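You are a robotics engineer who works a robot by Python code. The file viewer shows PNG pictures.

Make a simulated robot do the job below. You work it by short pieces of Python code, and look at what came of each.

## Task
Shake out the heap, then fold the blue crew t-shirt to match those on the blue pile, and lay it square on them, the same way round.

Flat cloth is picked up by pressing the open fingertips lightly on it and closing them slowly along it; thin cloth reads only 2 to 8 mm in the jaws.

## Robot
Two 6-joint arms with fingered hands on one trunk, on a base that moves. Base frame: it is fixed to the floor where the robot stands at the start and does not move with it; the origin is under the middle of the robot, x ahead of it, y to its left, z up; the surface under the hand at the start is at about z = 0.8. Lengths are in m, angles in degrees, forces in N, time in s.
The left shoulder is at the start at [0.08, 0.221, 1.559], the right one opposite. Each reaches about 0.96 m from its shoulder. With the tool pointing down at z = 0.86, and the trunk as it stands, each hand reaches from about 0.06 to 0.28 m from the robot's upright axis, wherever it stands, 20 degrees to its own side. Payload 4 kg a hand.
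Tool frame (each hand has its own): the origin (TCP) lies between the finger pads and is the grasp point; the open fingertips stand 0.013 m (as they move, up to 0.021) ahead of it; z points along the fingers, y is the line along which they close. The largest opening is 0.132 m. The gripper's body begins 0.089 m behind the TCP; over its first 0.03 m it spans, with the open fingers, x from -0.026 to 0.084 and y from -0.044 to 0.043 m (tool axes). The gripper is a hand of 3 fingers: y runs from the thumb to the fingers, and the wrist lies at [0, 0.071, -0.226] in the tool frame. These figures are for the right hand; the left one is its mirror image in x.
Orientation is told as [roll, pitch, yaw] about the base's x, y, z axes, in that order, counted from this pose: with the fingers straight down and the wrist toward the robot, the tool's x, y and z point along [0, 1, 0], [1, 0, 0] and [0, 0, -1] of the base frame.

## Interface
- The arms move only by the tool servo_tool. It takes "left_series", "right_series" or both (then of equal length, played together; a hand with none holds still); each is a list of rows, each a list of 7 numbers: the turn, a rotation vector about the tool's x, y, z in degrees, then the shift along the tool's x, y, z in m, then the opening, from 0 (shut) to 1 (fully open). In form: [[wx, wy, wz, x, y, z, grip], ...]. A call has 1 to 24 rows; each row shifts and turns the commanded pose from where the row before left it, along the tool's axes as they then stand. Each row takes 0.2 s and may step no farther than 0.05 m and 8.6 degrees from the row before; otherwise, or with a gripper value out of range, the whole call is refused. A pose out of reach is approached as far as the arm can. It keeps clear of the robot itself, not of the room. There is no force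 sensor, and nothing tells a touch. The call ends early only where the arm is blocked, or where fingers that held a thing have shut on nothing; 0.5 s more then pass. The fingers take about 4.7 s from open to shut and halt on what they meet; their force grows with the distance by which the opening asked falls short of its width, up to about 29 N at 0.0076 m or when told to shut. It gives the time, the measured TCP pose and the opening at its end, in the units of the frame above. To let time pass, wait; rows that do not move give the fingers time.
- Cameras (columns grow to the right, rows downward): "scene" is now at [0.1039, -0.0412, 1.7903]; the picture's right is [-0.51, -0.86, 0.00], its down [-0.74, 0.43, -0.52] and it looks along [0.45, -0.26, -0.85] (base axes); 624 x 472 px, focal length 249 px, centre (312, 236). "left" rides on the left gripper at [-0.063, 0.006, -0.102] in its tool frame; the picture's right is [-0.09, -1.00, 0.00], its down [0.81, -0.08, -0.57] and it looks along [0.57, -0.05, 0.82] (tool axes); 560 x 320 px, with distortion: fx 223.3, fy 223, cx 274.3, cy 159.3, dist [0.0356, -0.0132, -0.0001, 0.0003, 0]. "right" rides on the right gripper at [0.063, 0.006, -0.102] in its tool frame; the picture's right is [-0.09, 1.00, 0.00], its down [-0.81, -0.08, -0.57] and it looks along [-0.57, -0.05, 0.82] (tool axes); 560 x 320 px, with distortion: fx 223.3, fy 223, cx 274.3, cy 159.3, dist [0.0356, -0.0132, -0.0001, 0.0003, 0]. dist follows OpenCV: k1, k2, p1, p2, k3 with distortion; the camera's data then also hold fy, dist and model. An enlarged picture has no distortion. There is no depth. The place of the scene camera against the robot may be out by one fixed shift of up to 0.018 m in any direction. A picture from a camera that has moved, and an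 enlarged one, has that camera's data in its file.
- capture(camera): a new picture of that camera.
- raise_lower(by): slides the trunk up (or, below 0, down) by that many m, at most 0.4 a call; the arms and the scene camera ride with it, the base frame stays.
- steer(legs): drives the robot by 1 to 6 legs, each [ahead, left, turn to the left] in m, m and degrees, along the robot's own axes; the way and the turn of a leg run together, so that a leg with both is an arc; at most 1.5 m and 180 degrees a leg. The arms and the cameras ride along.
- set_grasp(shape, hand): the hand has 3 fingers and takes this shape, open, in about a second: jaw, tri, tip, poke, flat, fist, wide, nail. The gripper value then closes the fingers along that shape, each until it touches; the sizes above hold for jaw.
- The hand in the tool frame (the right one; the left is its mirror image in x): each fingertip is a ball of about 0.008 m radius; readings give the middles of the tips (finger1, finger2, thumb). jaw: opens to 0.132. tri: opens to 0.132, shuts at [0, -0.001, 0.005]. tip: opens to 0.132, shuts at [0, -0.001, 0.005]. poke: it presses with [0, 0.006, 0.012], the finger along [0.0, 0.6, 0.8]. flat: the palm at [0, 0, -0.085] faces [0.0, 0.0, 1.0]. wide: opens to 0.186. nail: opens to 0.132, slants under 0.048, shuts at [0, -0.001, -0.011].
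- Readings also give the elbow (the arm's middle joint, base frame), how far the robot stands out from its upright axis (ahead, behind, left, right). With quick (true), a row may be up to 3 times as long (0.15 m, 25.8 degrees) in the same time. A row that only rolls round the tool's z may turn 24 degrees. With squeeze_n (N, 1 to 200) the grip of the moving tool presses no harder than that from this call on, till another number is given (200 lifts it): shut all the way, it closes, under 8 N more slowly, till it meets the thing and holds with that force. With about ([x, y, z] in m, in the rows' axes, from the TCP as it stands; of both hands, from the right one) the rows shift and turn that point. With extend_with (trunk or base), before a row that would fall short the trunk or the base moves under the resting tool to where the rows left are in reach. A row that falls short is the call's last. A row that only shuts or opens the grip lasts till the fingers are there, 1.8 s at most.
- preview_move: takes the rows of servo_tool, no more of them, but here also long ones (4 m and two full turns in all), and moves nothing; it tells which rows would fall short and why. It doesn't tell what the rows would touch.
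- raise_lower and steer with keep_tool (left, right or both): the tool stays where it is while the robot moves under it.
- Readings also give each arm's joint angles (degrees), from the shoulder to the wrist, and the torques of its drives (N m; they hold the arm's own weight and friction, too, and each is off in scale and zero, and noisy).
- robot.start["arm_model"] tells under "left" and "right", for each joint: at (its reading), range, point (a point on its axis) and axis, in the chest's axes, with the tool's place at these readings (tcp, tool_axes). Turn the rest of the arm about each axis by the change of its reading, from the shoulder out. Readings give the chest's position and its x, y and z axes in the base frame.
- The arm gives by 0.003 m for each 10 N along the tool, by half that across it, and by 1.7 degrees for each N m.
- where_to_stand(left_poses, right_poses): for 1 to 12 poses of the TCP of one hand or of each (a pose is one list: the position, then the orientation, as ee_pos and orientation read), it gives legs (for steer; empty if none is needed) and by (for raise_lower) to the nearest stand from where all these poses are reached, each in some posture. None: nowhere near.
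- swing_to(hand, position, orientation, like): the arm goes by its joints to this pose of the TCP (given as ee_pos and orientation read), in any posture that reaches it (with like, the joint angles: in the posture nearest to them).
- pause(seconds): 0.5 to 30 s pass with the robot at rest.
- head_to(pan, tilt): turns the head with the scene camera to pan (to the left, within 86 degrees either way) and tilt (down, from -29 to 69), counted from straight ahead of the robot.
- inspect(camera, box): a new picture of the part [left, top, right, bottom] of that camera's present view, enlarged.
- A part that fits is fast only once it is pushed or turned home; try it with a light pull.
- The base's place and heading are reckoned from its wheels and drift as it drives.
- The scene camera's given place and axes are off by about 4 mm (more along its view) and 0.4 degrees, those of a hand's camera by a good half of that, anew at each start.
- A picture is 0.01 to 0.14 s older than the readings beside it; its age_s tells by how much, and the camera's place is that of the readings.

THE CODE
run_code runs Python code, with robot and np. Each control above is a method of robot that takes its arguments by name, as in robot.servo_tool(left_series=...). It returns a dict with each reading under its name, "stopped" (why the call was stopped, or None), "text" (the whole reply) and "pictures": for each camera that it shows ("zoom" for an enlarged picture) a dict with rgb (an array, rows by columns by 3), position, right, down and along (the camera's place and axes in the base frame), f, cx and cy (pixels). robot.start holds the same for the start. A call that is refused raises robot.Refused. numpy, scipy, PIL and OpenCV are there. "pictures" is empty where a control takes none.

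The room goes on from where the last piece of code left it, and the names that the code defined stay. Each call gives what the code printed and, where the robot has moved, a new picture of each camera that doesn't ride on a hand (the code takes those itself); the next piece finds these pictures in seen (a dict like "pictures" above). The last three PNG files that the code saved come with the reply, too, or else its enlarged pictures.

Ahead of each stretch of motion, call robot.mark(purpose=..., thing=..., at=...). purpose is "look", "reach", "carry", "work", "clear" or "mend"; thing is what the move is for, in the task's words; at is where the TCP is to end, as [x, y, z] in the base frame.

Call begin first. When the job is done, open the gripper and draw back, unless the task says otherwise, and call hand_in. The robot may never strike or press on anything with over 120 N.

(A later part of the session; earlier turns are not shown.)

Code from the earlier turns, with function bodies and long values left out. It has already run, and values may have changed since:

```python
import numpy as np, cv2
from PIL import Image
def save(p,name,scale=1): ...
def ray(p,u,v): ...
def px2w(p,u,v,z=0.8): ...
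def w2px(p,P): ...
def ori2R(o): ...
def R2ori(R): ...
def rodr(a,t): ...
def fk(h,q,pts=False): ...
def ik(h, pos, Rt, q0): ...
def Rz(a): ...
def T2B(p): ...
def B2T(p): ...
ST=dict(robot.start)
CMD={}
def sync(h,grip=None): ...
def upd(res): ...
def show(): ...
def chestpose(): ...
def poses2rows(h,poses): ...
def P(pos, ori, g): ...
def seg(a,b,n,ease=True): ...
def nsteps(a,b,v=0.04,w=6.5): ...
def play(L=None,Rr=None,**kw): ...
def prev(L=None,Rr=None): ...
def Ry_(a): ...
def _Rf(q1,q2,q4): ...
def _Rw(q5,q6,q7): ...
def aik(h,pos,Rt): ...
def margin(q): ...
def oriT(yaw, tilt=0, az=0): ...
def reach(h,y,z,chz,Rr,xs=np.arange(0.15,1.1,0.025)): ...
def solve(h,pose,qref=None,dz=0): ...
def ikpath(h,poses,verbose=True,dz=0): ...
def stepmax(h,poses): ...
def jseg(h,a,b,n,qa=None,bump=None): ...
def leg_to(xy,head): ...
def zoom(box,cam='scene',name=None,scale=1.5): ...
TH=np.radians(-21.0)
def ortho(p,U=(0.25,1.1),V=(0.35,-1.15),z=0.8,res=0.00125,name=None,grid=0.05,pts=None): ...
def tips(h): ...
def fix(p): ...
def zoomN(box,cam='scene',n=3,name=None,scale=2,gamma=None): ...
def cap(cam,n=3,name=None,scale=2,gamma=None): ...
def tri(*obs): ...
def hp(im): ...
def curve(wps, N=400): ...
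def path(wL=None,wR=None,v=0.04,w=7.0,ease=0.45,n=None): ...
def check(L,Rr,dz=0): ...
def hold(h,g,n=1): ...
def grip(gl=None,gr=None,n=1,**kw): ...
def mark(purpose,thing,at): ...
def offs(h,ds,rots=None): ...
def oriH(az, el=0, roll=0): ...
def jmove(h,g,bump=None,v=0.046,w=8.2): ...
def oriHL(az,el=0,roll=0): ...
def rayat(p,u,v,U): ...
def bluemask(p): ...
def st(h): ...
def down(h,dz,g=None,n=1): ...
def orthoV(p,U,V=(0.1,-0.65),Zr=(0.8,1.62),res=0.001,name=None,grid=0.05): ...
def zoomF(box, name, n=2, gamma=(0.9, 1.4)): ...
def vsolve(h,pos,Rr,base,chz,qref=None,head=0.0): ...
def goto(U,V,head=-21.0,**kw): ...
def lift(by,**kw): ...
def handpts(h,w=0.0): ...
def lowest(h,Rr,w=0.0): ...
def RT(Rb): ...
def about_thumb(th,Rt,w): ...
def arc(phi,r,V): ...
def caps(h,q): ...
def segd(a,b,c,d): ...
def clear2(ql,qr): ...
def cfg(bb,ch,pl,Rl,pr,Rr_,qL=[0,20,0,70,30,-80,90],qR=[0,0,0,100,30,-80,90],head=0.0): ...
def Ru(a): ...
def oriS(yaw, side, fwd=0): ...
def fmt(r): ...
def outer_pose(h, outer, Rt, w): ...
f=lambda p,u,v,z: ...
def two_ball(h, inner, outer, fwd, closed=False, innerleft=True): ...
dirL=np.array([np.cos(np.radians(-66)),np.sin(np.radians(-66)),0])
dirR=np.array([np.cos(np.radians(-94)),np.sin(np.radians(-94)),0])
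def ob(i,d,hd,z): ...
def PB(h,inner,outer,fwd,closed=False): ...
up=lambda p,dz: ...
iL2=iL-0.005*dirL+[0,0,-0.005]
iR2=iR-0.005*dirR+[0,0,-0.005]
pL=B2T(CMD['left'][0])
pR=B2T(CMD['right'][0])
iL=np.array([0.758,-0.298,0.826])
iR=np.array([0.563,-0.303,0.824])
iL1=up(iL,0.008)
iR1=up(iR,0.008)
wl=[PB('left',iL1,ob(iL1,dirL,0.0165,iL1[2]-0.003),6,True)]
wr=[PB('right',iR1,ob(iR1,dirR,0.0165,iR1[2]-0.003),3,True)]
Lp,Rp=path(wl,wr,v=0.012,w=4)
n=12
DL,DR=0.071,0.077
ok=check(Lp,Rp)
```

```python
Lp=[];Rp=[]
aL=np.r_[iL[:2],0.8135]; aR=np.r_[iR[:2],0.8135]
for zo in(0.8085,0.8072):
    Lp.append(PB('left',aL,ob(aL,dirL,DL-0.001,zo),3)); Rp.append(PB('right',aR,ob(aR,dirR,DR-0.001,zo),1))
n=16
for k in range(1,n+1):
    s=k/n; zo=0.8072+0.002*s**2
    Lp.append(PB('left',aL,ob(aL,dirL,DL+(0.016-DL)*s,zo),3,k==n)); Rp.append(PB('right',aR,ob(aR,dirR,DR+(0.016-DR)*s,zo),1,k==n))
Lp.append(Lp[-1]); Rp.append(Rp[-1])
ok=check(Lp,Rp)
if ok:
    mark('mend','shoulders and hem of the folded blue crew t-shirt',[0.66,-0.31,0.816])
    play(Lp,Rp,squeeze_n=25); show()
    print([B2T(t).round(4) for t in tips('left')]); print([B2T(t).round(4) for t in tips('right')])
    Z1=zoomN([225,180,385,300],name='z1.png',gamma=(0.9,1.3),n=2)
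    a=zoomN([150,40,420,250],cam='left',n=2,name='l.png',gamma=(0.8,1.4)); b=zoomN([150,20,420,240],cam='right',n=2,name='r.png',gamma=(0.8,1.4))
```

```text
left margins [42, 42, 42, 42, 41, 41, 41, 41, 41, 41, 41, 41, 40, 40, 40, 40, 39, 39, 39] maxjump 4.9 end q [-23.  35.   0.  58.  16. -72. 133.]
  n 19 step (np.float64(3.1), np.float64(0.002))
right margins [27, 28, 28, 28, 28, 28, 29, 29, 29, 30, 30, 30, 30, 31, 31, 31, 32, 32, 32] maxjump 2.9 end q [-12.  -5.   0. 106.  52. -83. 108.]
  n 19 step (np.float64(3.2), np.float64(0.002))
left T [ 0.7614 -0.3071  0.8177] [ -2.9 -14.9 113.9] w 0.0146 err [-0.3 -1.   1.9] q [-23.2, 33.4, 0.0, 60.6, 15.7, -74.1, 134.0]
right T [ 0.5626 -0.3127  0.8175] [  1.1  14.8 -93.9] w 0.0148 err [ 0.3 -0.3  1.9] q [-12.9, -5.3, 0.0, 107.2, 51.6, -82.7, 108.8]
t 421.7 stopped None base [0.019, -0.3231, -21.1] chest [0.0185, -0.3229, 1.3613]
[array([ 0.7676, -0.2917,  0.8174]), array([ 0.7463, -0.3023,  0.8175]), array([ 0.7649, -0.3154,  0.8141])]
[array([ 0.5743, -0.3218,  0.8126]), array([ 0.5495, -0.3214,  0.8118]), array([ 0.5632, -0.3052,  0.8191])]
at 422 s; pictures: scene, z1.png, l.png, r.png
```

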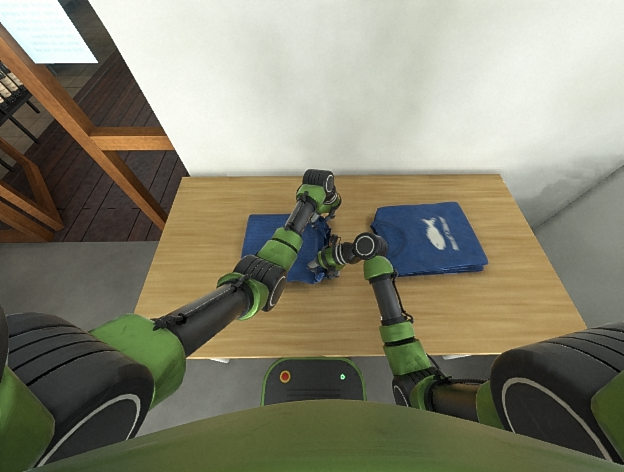

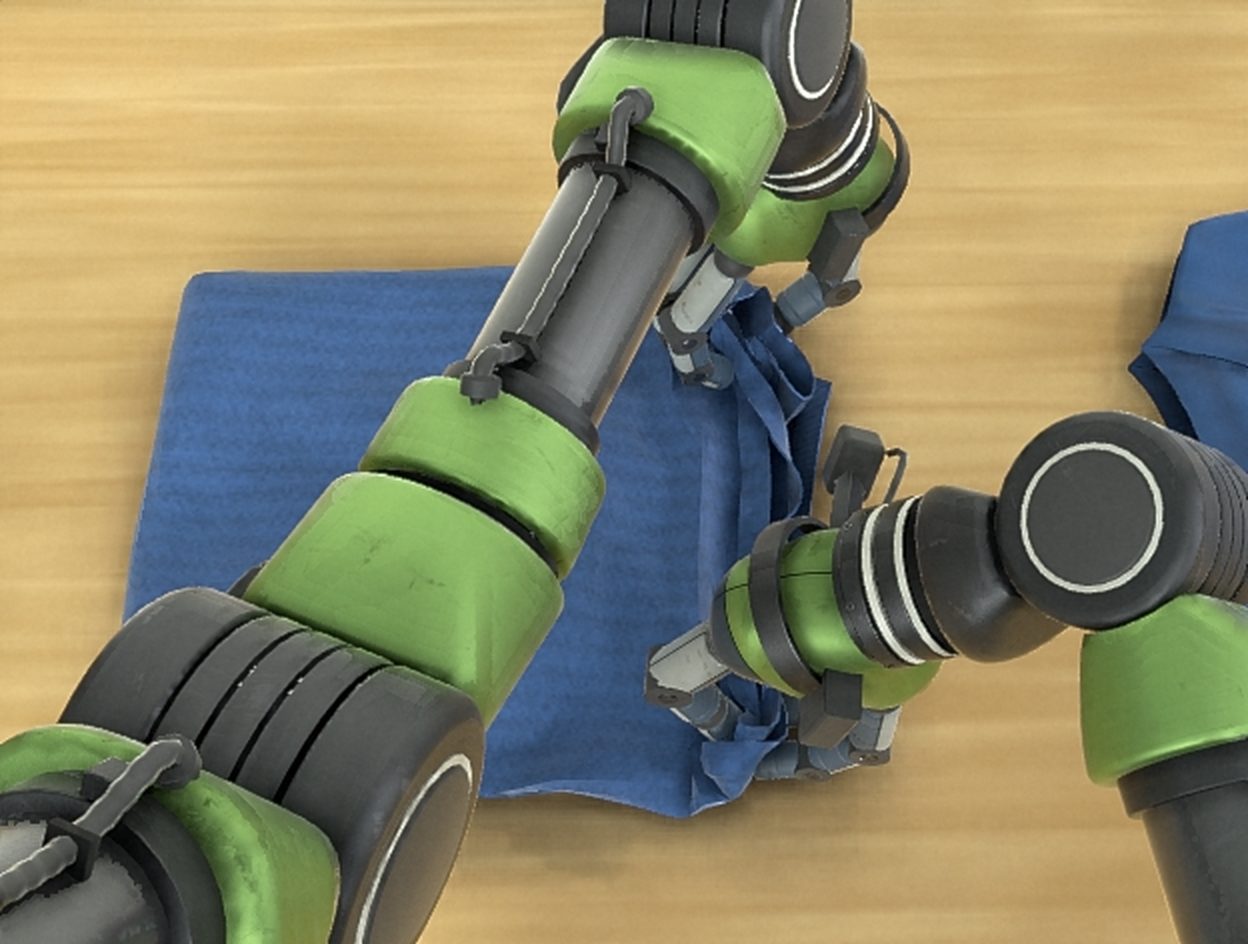

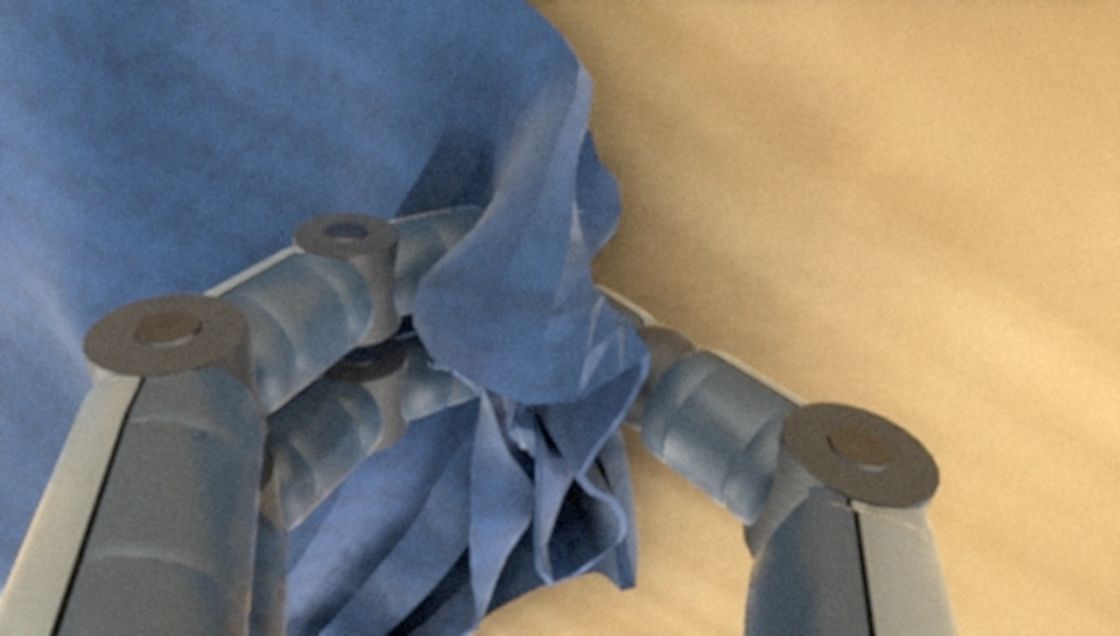

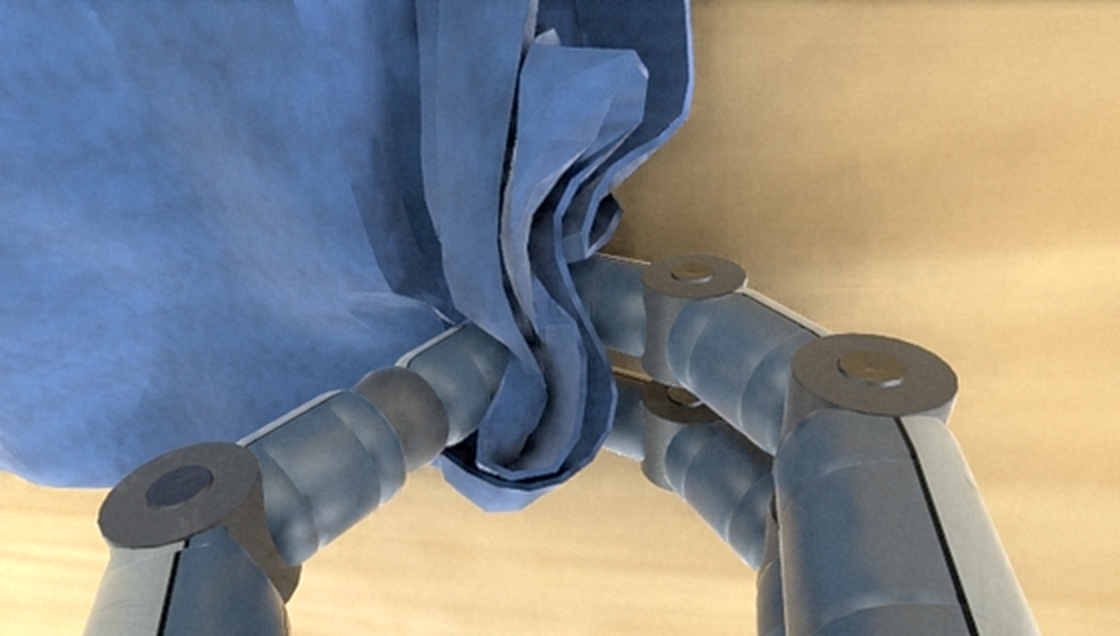

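```python
pL=B2T(CMD['left'][0]); pR=B2T(CMD['right'][0])
wl=[P(pL+[0.002,0.004,0.062],oriS(110,18,8),0)]; wr=[P(pR+[-0.002,0.006,0.062],oriS(-93,18,5),0)]
Lp,Rp=path(wl,wr,v=0.011,w=4)
ok=check(Lp,Rp)
if ok:
    mark('carry','folded blue crew t-shirt',[0.66,-0.305,0.877])
    play(Lp,Rp); show()
    Z1=zoomN([225,180,385,300],name='z1.png',gamma=(0.9,1.3),n=2)
    a=cap('left',2,'l.png',gamma=(0.8,1.4)); b=cap('right',2,'r.png',gamma=(0.8,1.4))
```

```text
left margins [39, 39, 40, 39, 38, 37, 36, 36] maxjump 3.1 end q [-25.  29.   0.  77.  11. -79. 129.]
  n 8 step (np.float64(1.9), np.float64(0.009))
right margins [32, 32, 31, 31, 30, 30, 30, 29] maxjump 1.5 end q [-12.  -5.   0. 116.  54. -86. 113.]
  n 8 step (np.float64(0.7), np.float64(0.01))
left T [ 0.7632 -0.3017  0.8777] [-13.7 -14.4 110.2] w 0.0139 err [ 0.   0.4 -0.1] q [-25.3, 28.0, 0.0, 78.6, 10.3, -80.1, 129.6]
right T [ 0.5607 -0.3059  0.8772] [  3.8  18.3 -93.2] w 0.0142 err [ 0.6  0.4 -0.4] q [-12.5, -5.8, 0.0, 116.5, 53.7, -85.5, 113.3]
t 424.1 stopped None base [0.019, -0.3231, -21.1] chest [0.0191, -0.3226, 1.3613]
at 424 s; pictures: scene, z1.png, l.png, r.png
```

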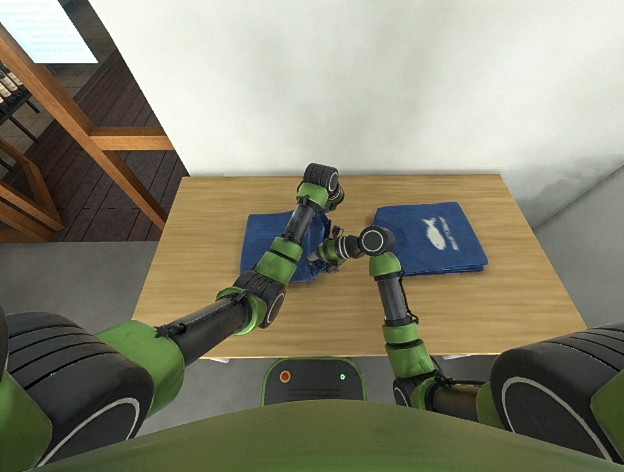

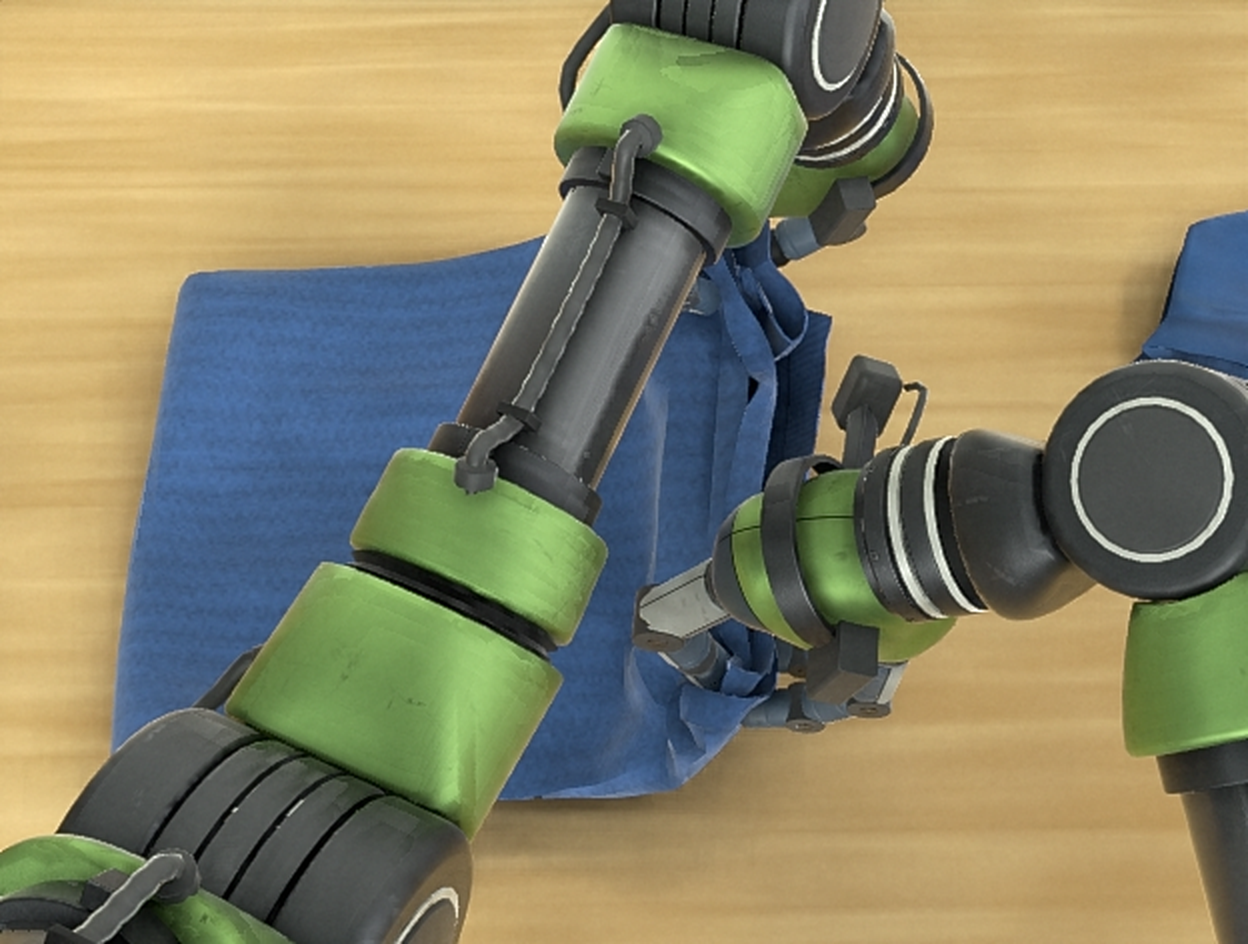

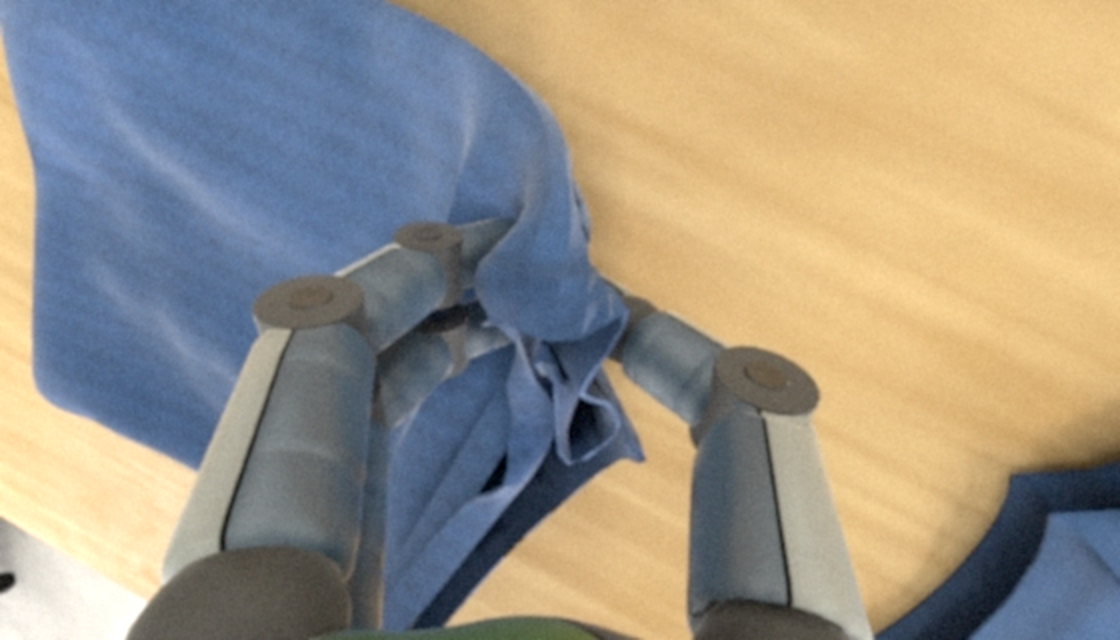

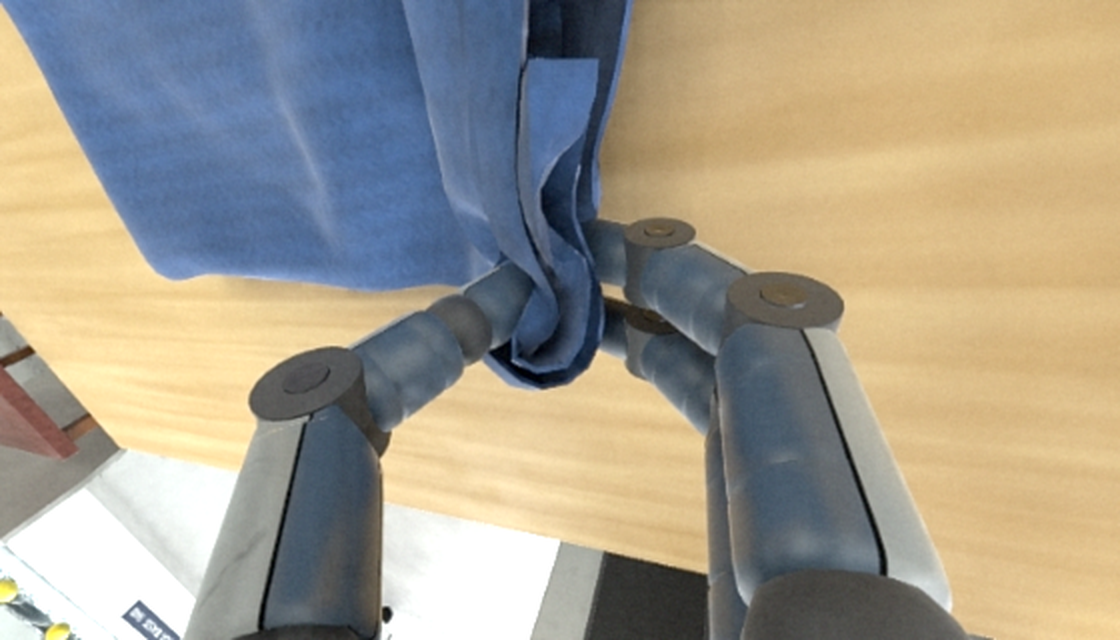

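```python
qL=ST['left_joint angles']; qR=ST['right_joint angles']
def sh(o): return o[:3]+o[5:] if len(o)>2 else [x if isinstance(x,str) else 'ok' for x in o]
print('lift at present stand')
bb=(0.134,-0.295)
for ch in(1.361,1.45):
  for V,z,fl,fr in[(-0.31,1.0,15,15),(-0.35,1.08,22,25),(-0.42,1.16,28,32),(-0.48,1.16,28,32)]:
    print(ch,V,z,sh(fmt(cfg(bb,ch,[0.775,V,z],oriS(95,5,fl),[0.575,V-0.01,z],oriS(-90,8,fr),qL=qL,qR=qR))))
print('lay-down')
for bb in[(0.134,-0.62),(0.134,-0.68),(0.17,-0.68)]:
 for ch in(1.361,1.42,1.48):
  out=[]
  for dV,z,yl,sl,fl,sr,fr in[(0,1.15,92,0,28,5,30),(0.14,1.03,85,-12,20,-8,20),(0.28,0.85,75,-30,8,-24,5),(0.34,0.86,75,-30,8,-24,5)]:
    out.append(sh(fmt(cfg(bb,ch,[0.81-0.078*dV,-0.855+dV,z],oriS(yl,sl,fl),[0.611-0.078*dV,-0.87+dV,z],oriS(-84,sr,fr),qL=qL,qR=qR))))
  print(bb,ch,out)
```

```text
lift at present stand
1.361 -0.31 1.0 (20, 13, 0.035, 93, 134)
1.361 -0.35 1.08 (18, 1, 0.018, 98, 146)
1.361 -0.42 1.16 (18, -6, 0.024, 96, 153)
1.361 -0.48 1.16 (23, -5, 0.041, 87, 151)
1.45 -0.31 1.0 (32, 22, 0.048, 86, 125)
1.45 -0.35 1.08 (29, 8, 0.037, 94, 139)
1.45 -0.42 1.16 (28, -2, 0.037, 94, 149)
1.45 -0.48 1.16 (33, 0, 0.04, 85, 147)
lay-down
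(0.134, -0.62) 1.361 [(34, -11, 0.036, 73, 141), (30, -4, 0.04, 88, 136), (22, 15, 0.038, 59, 97), (16, 17, 0.014, 62, 90)]
(0.134, -0.62) 1.42 [(40, -7, 0.035, 71, 139), (36, 5, 0.042, 83, 131), (27, 24, 0.047, 43, 88), (20, 26, 0.028, 47, 82)]
(0.134, -0.62) 1.48 [(46, -2, 0.038, 68, 136), (43, 15, 0.037, 77, 126), ['far 0.732', 'ok'], ['far 0.724', 'ok']]
(0.134, -0.68) 1.361 [(28, -9, 0.032, 83, 144), (25, 0, 0.038, 93, 133), (17, 19, 0.014, 58, 88), (10, 21, -0.008, 59, 80)]
(0.134, -0.68) 1.42 [(34, -3, 0.031, 82, 142), (31, 9, 0.038, 88, 128), (21, 28, 0.026, 42, 80), (15, 30, 0.008, 43, 71)]
(0.134, -0.68) 1.48 [(40, 3, 0.032, 79, 138), (37, 19, 0.035, 82, 123), ['far 0.734', 'ok'], ['far 0.731', 'ok']]
(0.17, -0.68) 1.361 [(24, -10, 0.031, 91, 150), (23, -1, 0.036, 100, 138), (15, 17, 0.009, 69, 94), (8, 20, -0.02, 70, 86)]
(0.17, -0.68) 1.42 [(31, -4, 0.032, 90, 148), (29, 9, 0.042, 96, 134), (19, 27, 0.014, 56, 86), (12, 29, -0.006, 57, 78)]
(0.17, -0.68) 1.48 [(38, 2, 0.032, 87, 144), (36, 19, 0.036, 90, 128), (25, 37, 0.033, 35, 75), (18, 39, 0.007, 37, 67)]
at 424 s; pictures: none, as the robot has not moved
```

```python
import itertools
def mg(h,pos,Rt,bb,ch):
    o=vsolve(h,pos,Rt,bb,ch,qref=qL if h=='left' else qR)
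    return -99 if isinstance(o,str) else int(margin(np.array(o[0],float)))
res=[]
for bU,bV,ch in itertools.product((0.06,0.09,0.12,0.15),(-0.62,-0.66,-0.70,-0.74),(1.40,1.44,1.48,1.52)):
    bb=(bU,bV)
    m1=max((mg('right',[0.611,-0.87,1.15],oriS(-84,s,fr),bb,ch),s,fr) for s in(-10,0,10) for fr in(25,35))
    m2=max((mg('left',[0.788,-0.575,0.85],oriS(78,s,fl),bb,ch),s,fl) for s in(-25,) for fl in(10,18))
    m3=mg('left',[0.81,-0.855,1.15],oriS(92,0,28),bb,ch)
    m4=mg('right',[0.585,-0.53,0.86],oriS(-84,-22,8),bb,ch)
    res.append((min(m1[0],m2[0],m3,m4),bb,ch,m1,m2,m3,m4))
res.sort(key=lambda r:-r[0])
for r in res[:14]: print(r)
```

```text
(12, (0.15, -0.74), 1.52, (12, 10, 25), (23, -25, 18), 40, 37)
(11, (0.09, -0.74), 1.44, (11, 10, 35), (30, -25, 18), 35, 45)
(10, (0.15, -0.66), 1.52, (10, 10, 35), (30, -25, 18), 46, 46)
(9, (0.06, -0.74), 1.4, (9, 10, 35), (29, -25, 18), 34, 41)
(9, (0.09, -0.7), 1.44, (9, 10, 35), (33, -25, 18), 39, 41)
(9, (0.12, -0.7), 1.48, (9, 10, 35), (33, -25, 18), 40, 45)
(9, (0.12, -0.74), 1.48, (9, 10, 35), (29, -25, 18), 37, 42)
(9, (0.15, -0.7), 1.52, (9, 10, 35), (28, -25, 18), 43, 44)
(8, (0.12, -0.66), 1.48, (8, 10, 35), (34, -25, 18), 44, 42)
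(7, (0.09, -0.74), 1.4, (7, 10, 35), (26, -25, 18), 31, 38)
(7, (0.15, -0.66), 1.48, (7, 10, 35), (36, -25, 18), 41, 41)
(7, (0.15, -0.74), 1.48, (7, 10, 25), (29, -25, 18), 35, 40)
(6, (0.06, -0.7), 1.4, (6, 10, 35), (32, -25, 18), 38, 36)
(6, (0.09, -0.66), 1.44, (6, 10, 35), (36, -25, 18), 43, 37)
at 424 s; pictures: none, as the robot has not moved
```

```python
mark('carry','folded blue crew t-shirt',[0.72,-0.455,1.165])
lift(0.125); show()
a=cap('left',1,'l.png',gamma=(0.8,1.4)); b=cap('right',1,'r.png',gamma=(0.8,1.4))
wl=[P([0.778,-0.35,1.09],oriS(102,10,17),0),P([0.815,-0.445,1.165],oriS(95,4,27),0)]
wr=[P([0.577,-0.358,1.09],oriS(-90,15,20),0),P([0.615,-0.46,1.165],oriS(-86,12,33),0)]
Lp,Rp=path(wl,wr,v=0.016,w=4)
ok=check(Lp,Rp); prev(Lp,Rp)
```

```text
left T [ 0.763  -0.3014  1.0017] [-13.7 -14.4 110.2] w 0.0137 err [0. 0. 0.] q [-25.3, 27.9, 0.0, 78.7, 10.4, -80.1, 129.6]
right T [ 0.5602 -0.3058  1.0016] [  3.8  18.3 -93.3] w 0.014 err [0. 0. 0.] q [-12.6, -5.9, 0.0, 116.6, 53.7, -85.5, 113.3]
t 426.5 stopped None base [0.019, -0.3231, -21.1] chest [0.0194, -0.3227, 1.4856]
left margins [35, 34, 34, 33, 32, 32, 32, 32, 32, 32, 33, 33, 34, 35, 36, 37, 38] maxjump 1.8 end q [-32.  41.   0.  79.  17. -77. 119.]
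  n 17 step (np.float64(2.0), np.float64(0.015))
right margins [29, 28, 25, 22, 20, 18, 16, 14, 13, 12, 11, 10, 9, 9, 9, 9, 9] maxjump 2.7 end q [  11.   -1.    0.  138.   58. -103.   98.]
  n 17 step (np.float64(2.4), np.float64(0.015))
every row is in reach
left fingertips at the last pose, as now bent (base frame): [[0.616, -0.7, 1.169], [0.595, -0.695, 1.159], [0.599, -0.716, 1.166]]
right fingertips at the last pose, as now bent (base frame): [[0.417, -0.663, 1.169], [0.398, -0.655, 1.155], [0.411, -0.642, 1.167]]
at 427 s; pictures: scene, l.png, r.png
```

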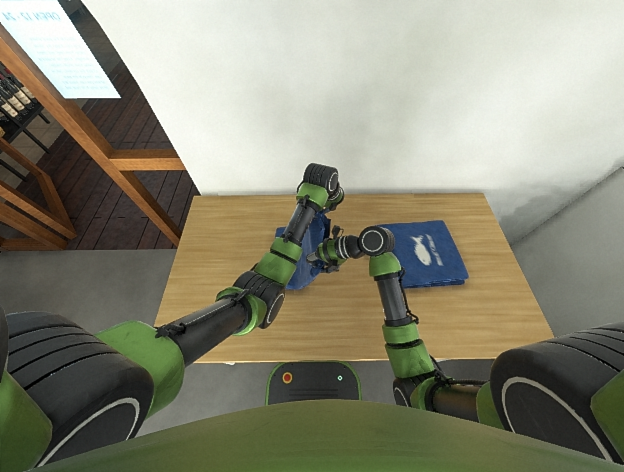

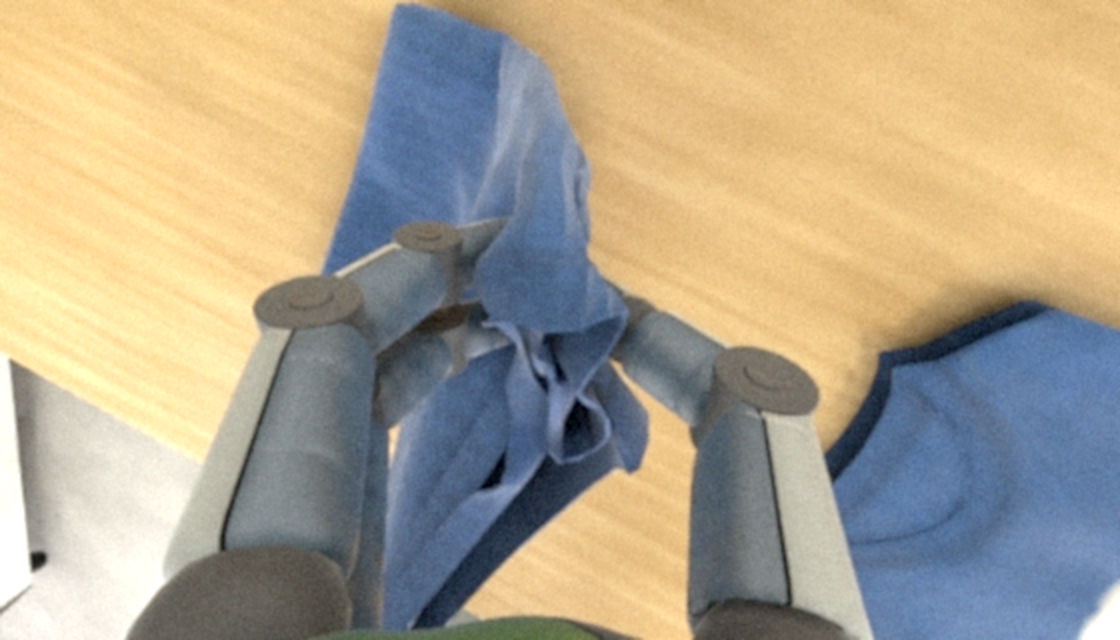

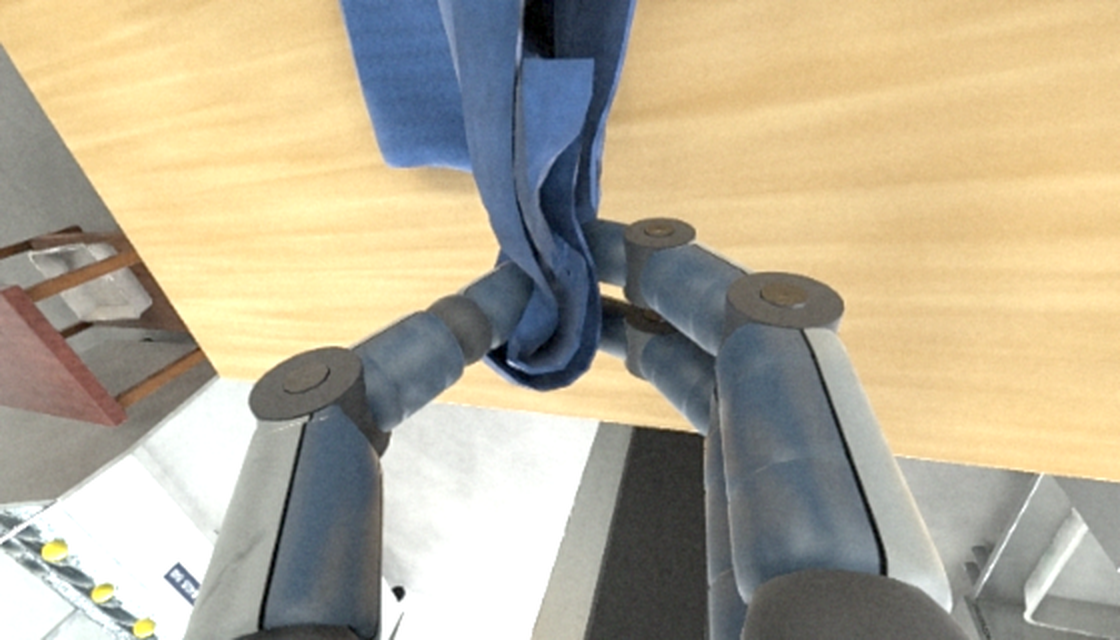

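```python
play(Lp,Rp); show()
Z1=zoomN([240,110,500,310],name='z1.png',gamma=(0.9,1.3),n=2)
a=cap('left',1,'l.png',gamma=(0.8,1.4)); b=cap('right',1,'r.png',gamma=(0.8,1.4))
```

```text
left T [ 0.8151 -0.4454  1.1666] [-27.3  -1.7  94.7] w 0.0131 err [-0.1 -0.4  1.6] q [-32.6, 40.6, 0.0, 80.6, 16.7, -78.4, 119.9]
right T [ 0.615  -0.4597  1.166 ] [ 33.8   9.7 -86.6] w 0.014 err [0.1 0.2 1. ] q [10.6, -1.1, 0.0, 139.4, 57.5, -103.3, 98.8]
t 430.9 stopped None base [0.019, -0.3231, -21.1] chest [0.0193, -0.3235, 1.4856]
at 432 s; pictures: scene, z1.png, l.png, r.png
```

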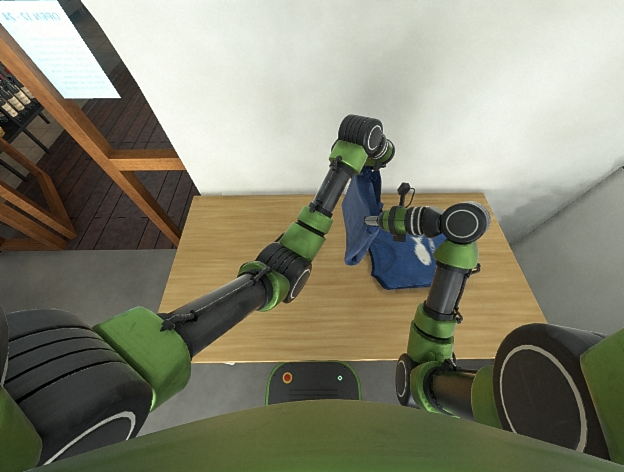

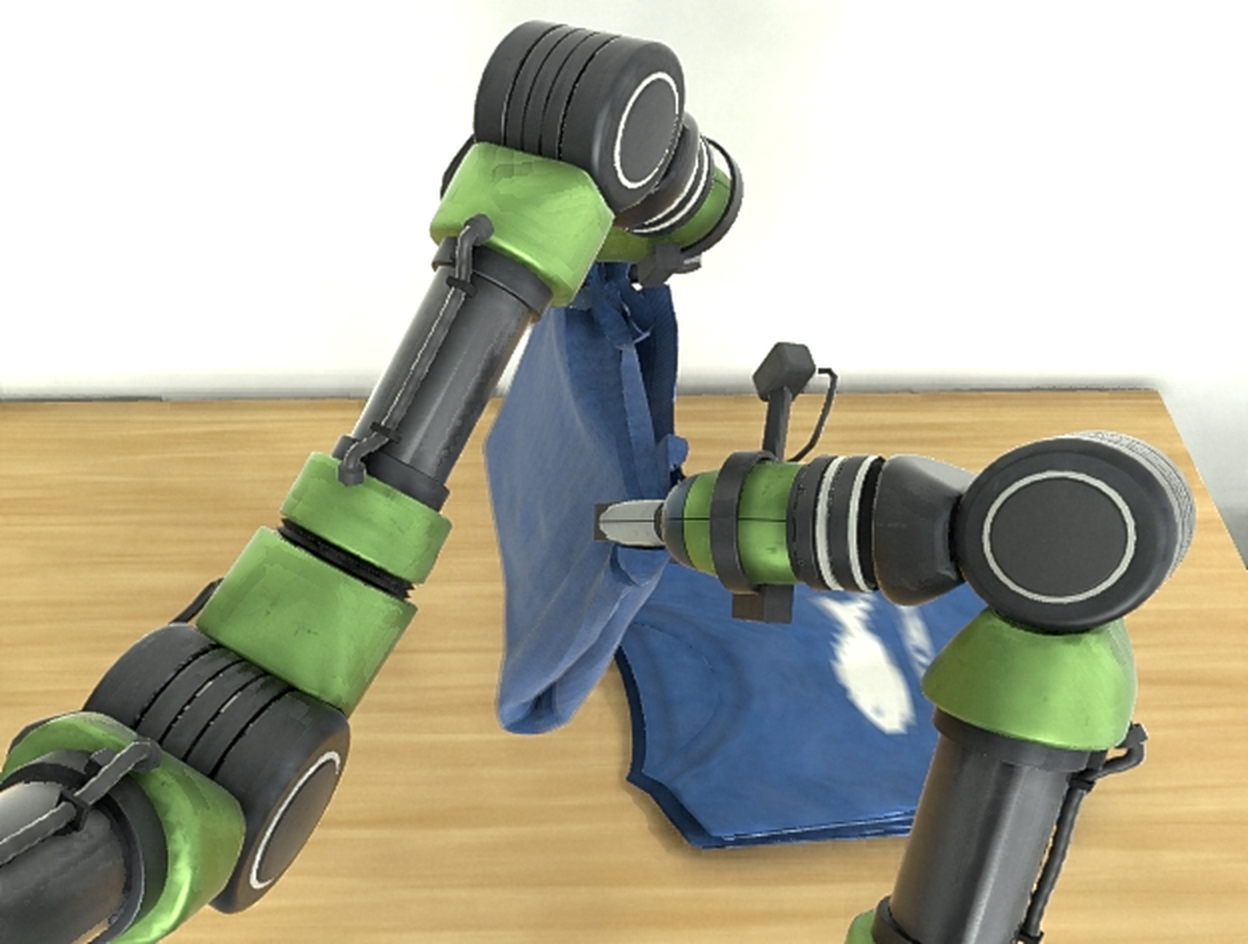

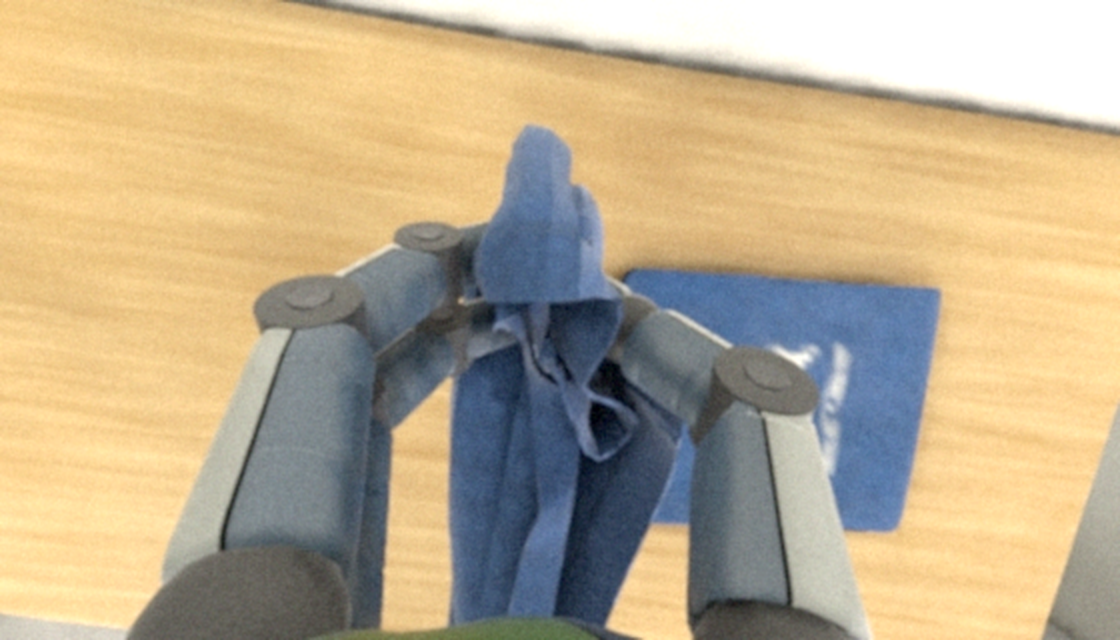

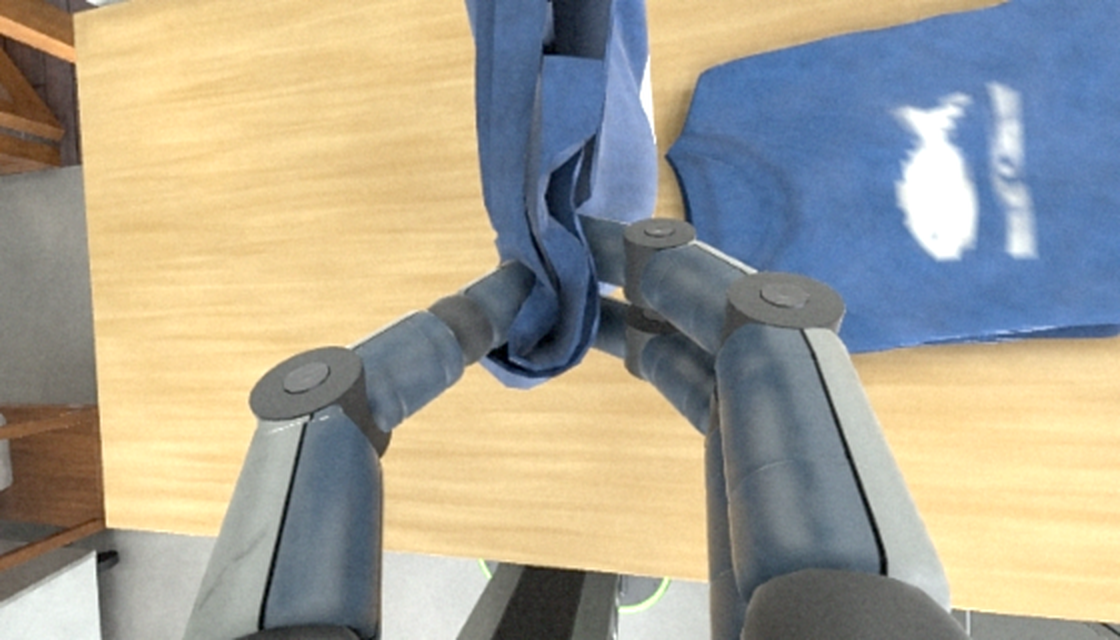

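```python
def onU(p,u,v,U):
    o=B2T(p['position']); d=B2T(np.array(p['position'])+ray(p,u,v))-o; return (o+d*(U-o[0])/d[0]).round(3)
print([onU(Z1,525/2,732/2,U) for U in(0.575,0.585,0.595)], [onU(Z1,486/2,445/2,U) for U in(0.84,0.85)])
zb=onU(Z1,525/2,732/2,0.59)[2]
if zb>0.855:
    mark('carry','folded blue crew t-shirt',[0.70,-0.845,1.165])
    goto(0.122,-0.685); show()
    Z1=zoomN([240,110,500,310],name='z1.png',gamma=(0.9,1.3),n=2)
    a=cap('left',1,'l.png',gamma=(0.8,1.4)); b=cap('right',1,'r.png',gamma=(0.8,1.4))
```

```text
[array([ 0.575, -0.406,  0.978]), array([ 0.585, -0.409,  0.956]), array([ 0.595, -0.413,  0.935])] [array([ 0.84 , -0.396,  0.963]), array([ 0.85 , -0.398,  0.951])]
base T [ 0.123 -0.696  0.   ] -21.1 None
left T [ 0.8083 -0.8446  1.1664] [-27.3  -1.7  94.7] w 0.0131 err [0. 0. 0.] q [-32.6, 40.6, 0.0, 80.6, 16.7, -78.3, 119.9]
right T [ 0.6082 -0.8597  1.1657] [ 33.8   9.7 -86.6] w 0.014 err [0. 0. 0.] q [10.7, -1.1, 0.0, 139.4, 57.6, -103.3, 98.7]
t 434.9 stopped None base [-0.1347, -0.6933, -21.1] chest [-0.1302, -0.6941, 1.4856]
at 436 s; pictures: scene, z1.png, l.png, r.png
```

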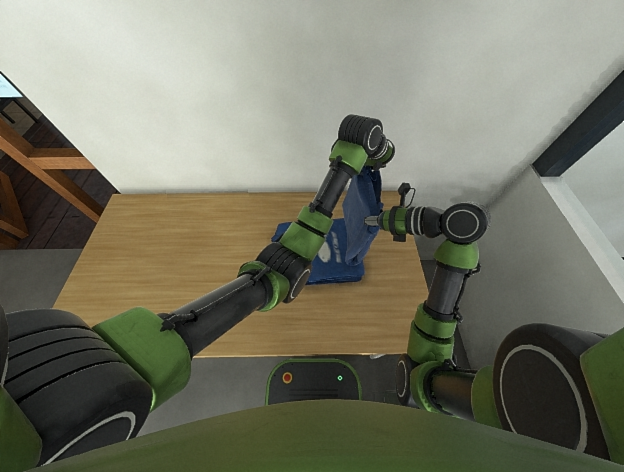

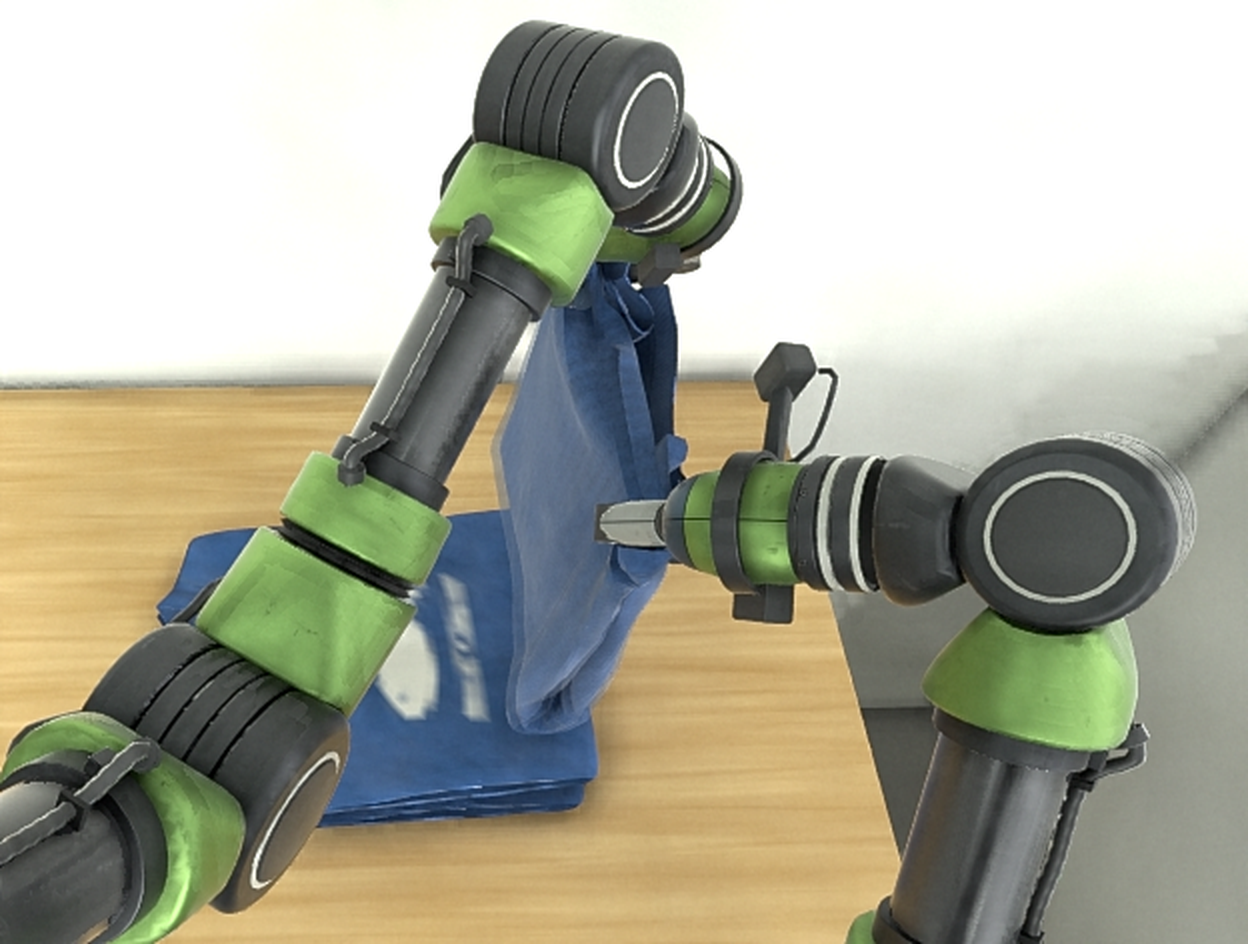

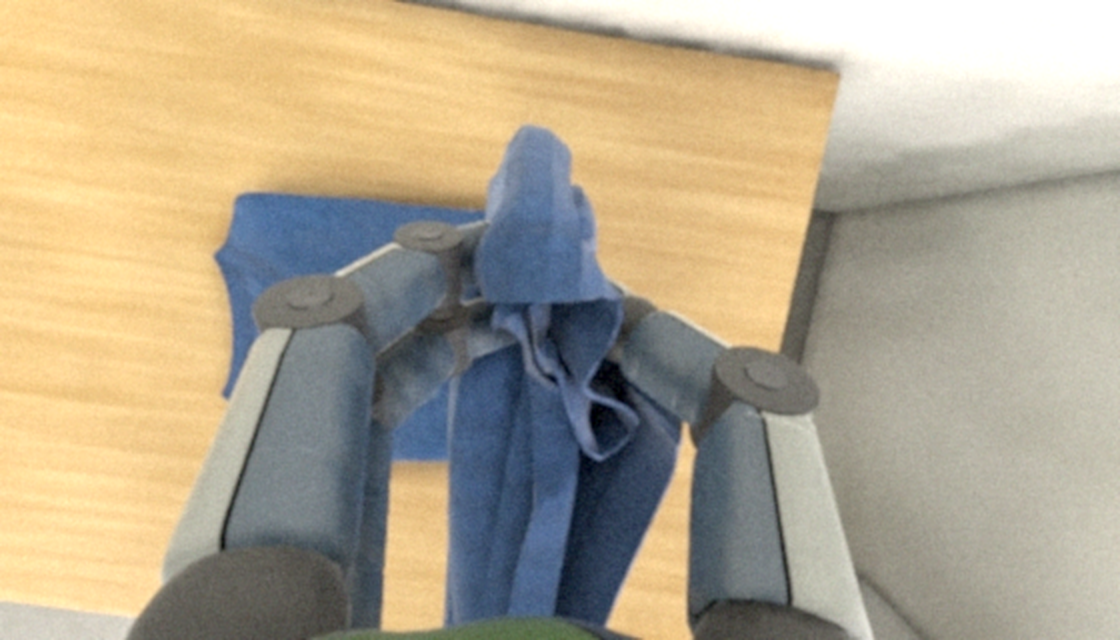

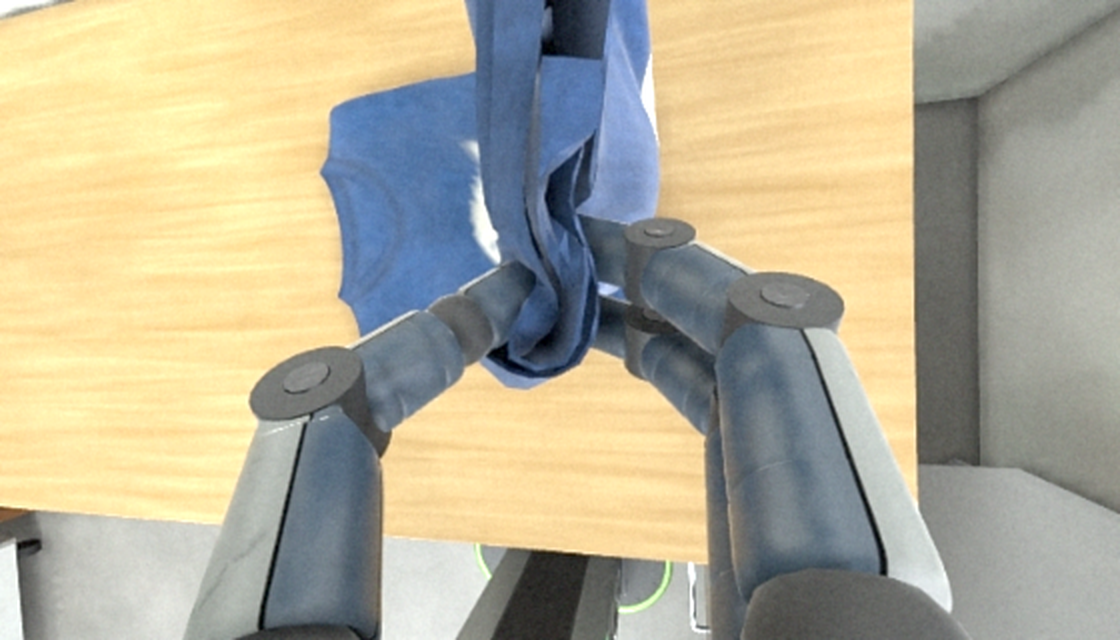

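```python
Z1=zoomN([255,175,395,295],name='z1.png',gamma=(0.85,1.5),n=3)
a=cap('left',3,gamma=(0.9,1.1)); b=cap('right',3,gamma=(0.9,1.1))
ims=[]
for k,p in enumerate((Z1,a,b)):
    ortho(p,(0.50,0.92),(-0.46,-0.94),0.828,0.0008,name='t%d.png'%k); ims.append(np.asarray(Image.open('t%d.png'%k)))
import os
for k in range(3): os.remove('t%d.png'%k)
Image.fromarray(np.hstack(ims)).save('o.png')
```

```text
at 440 s; pictures: z1.png, o.png
```

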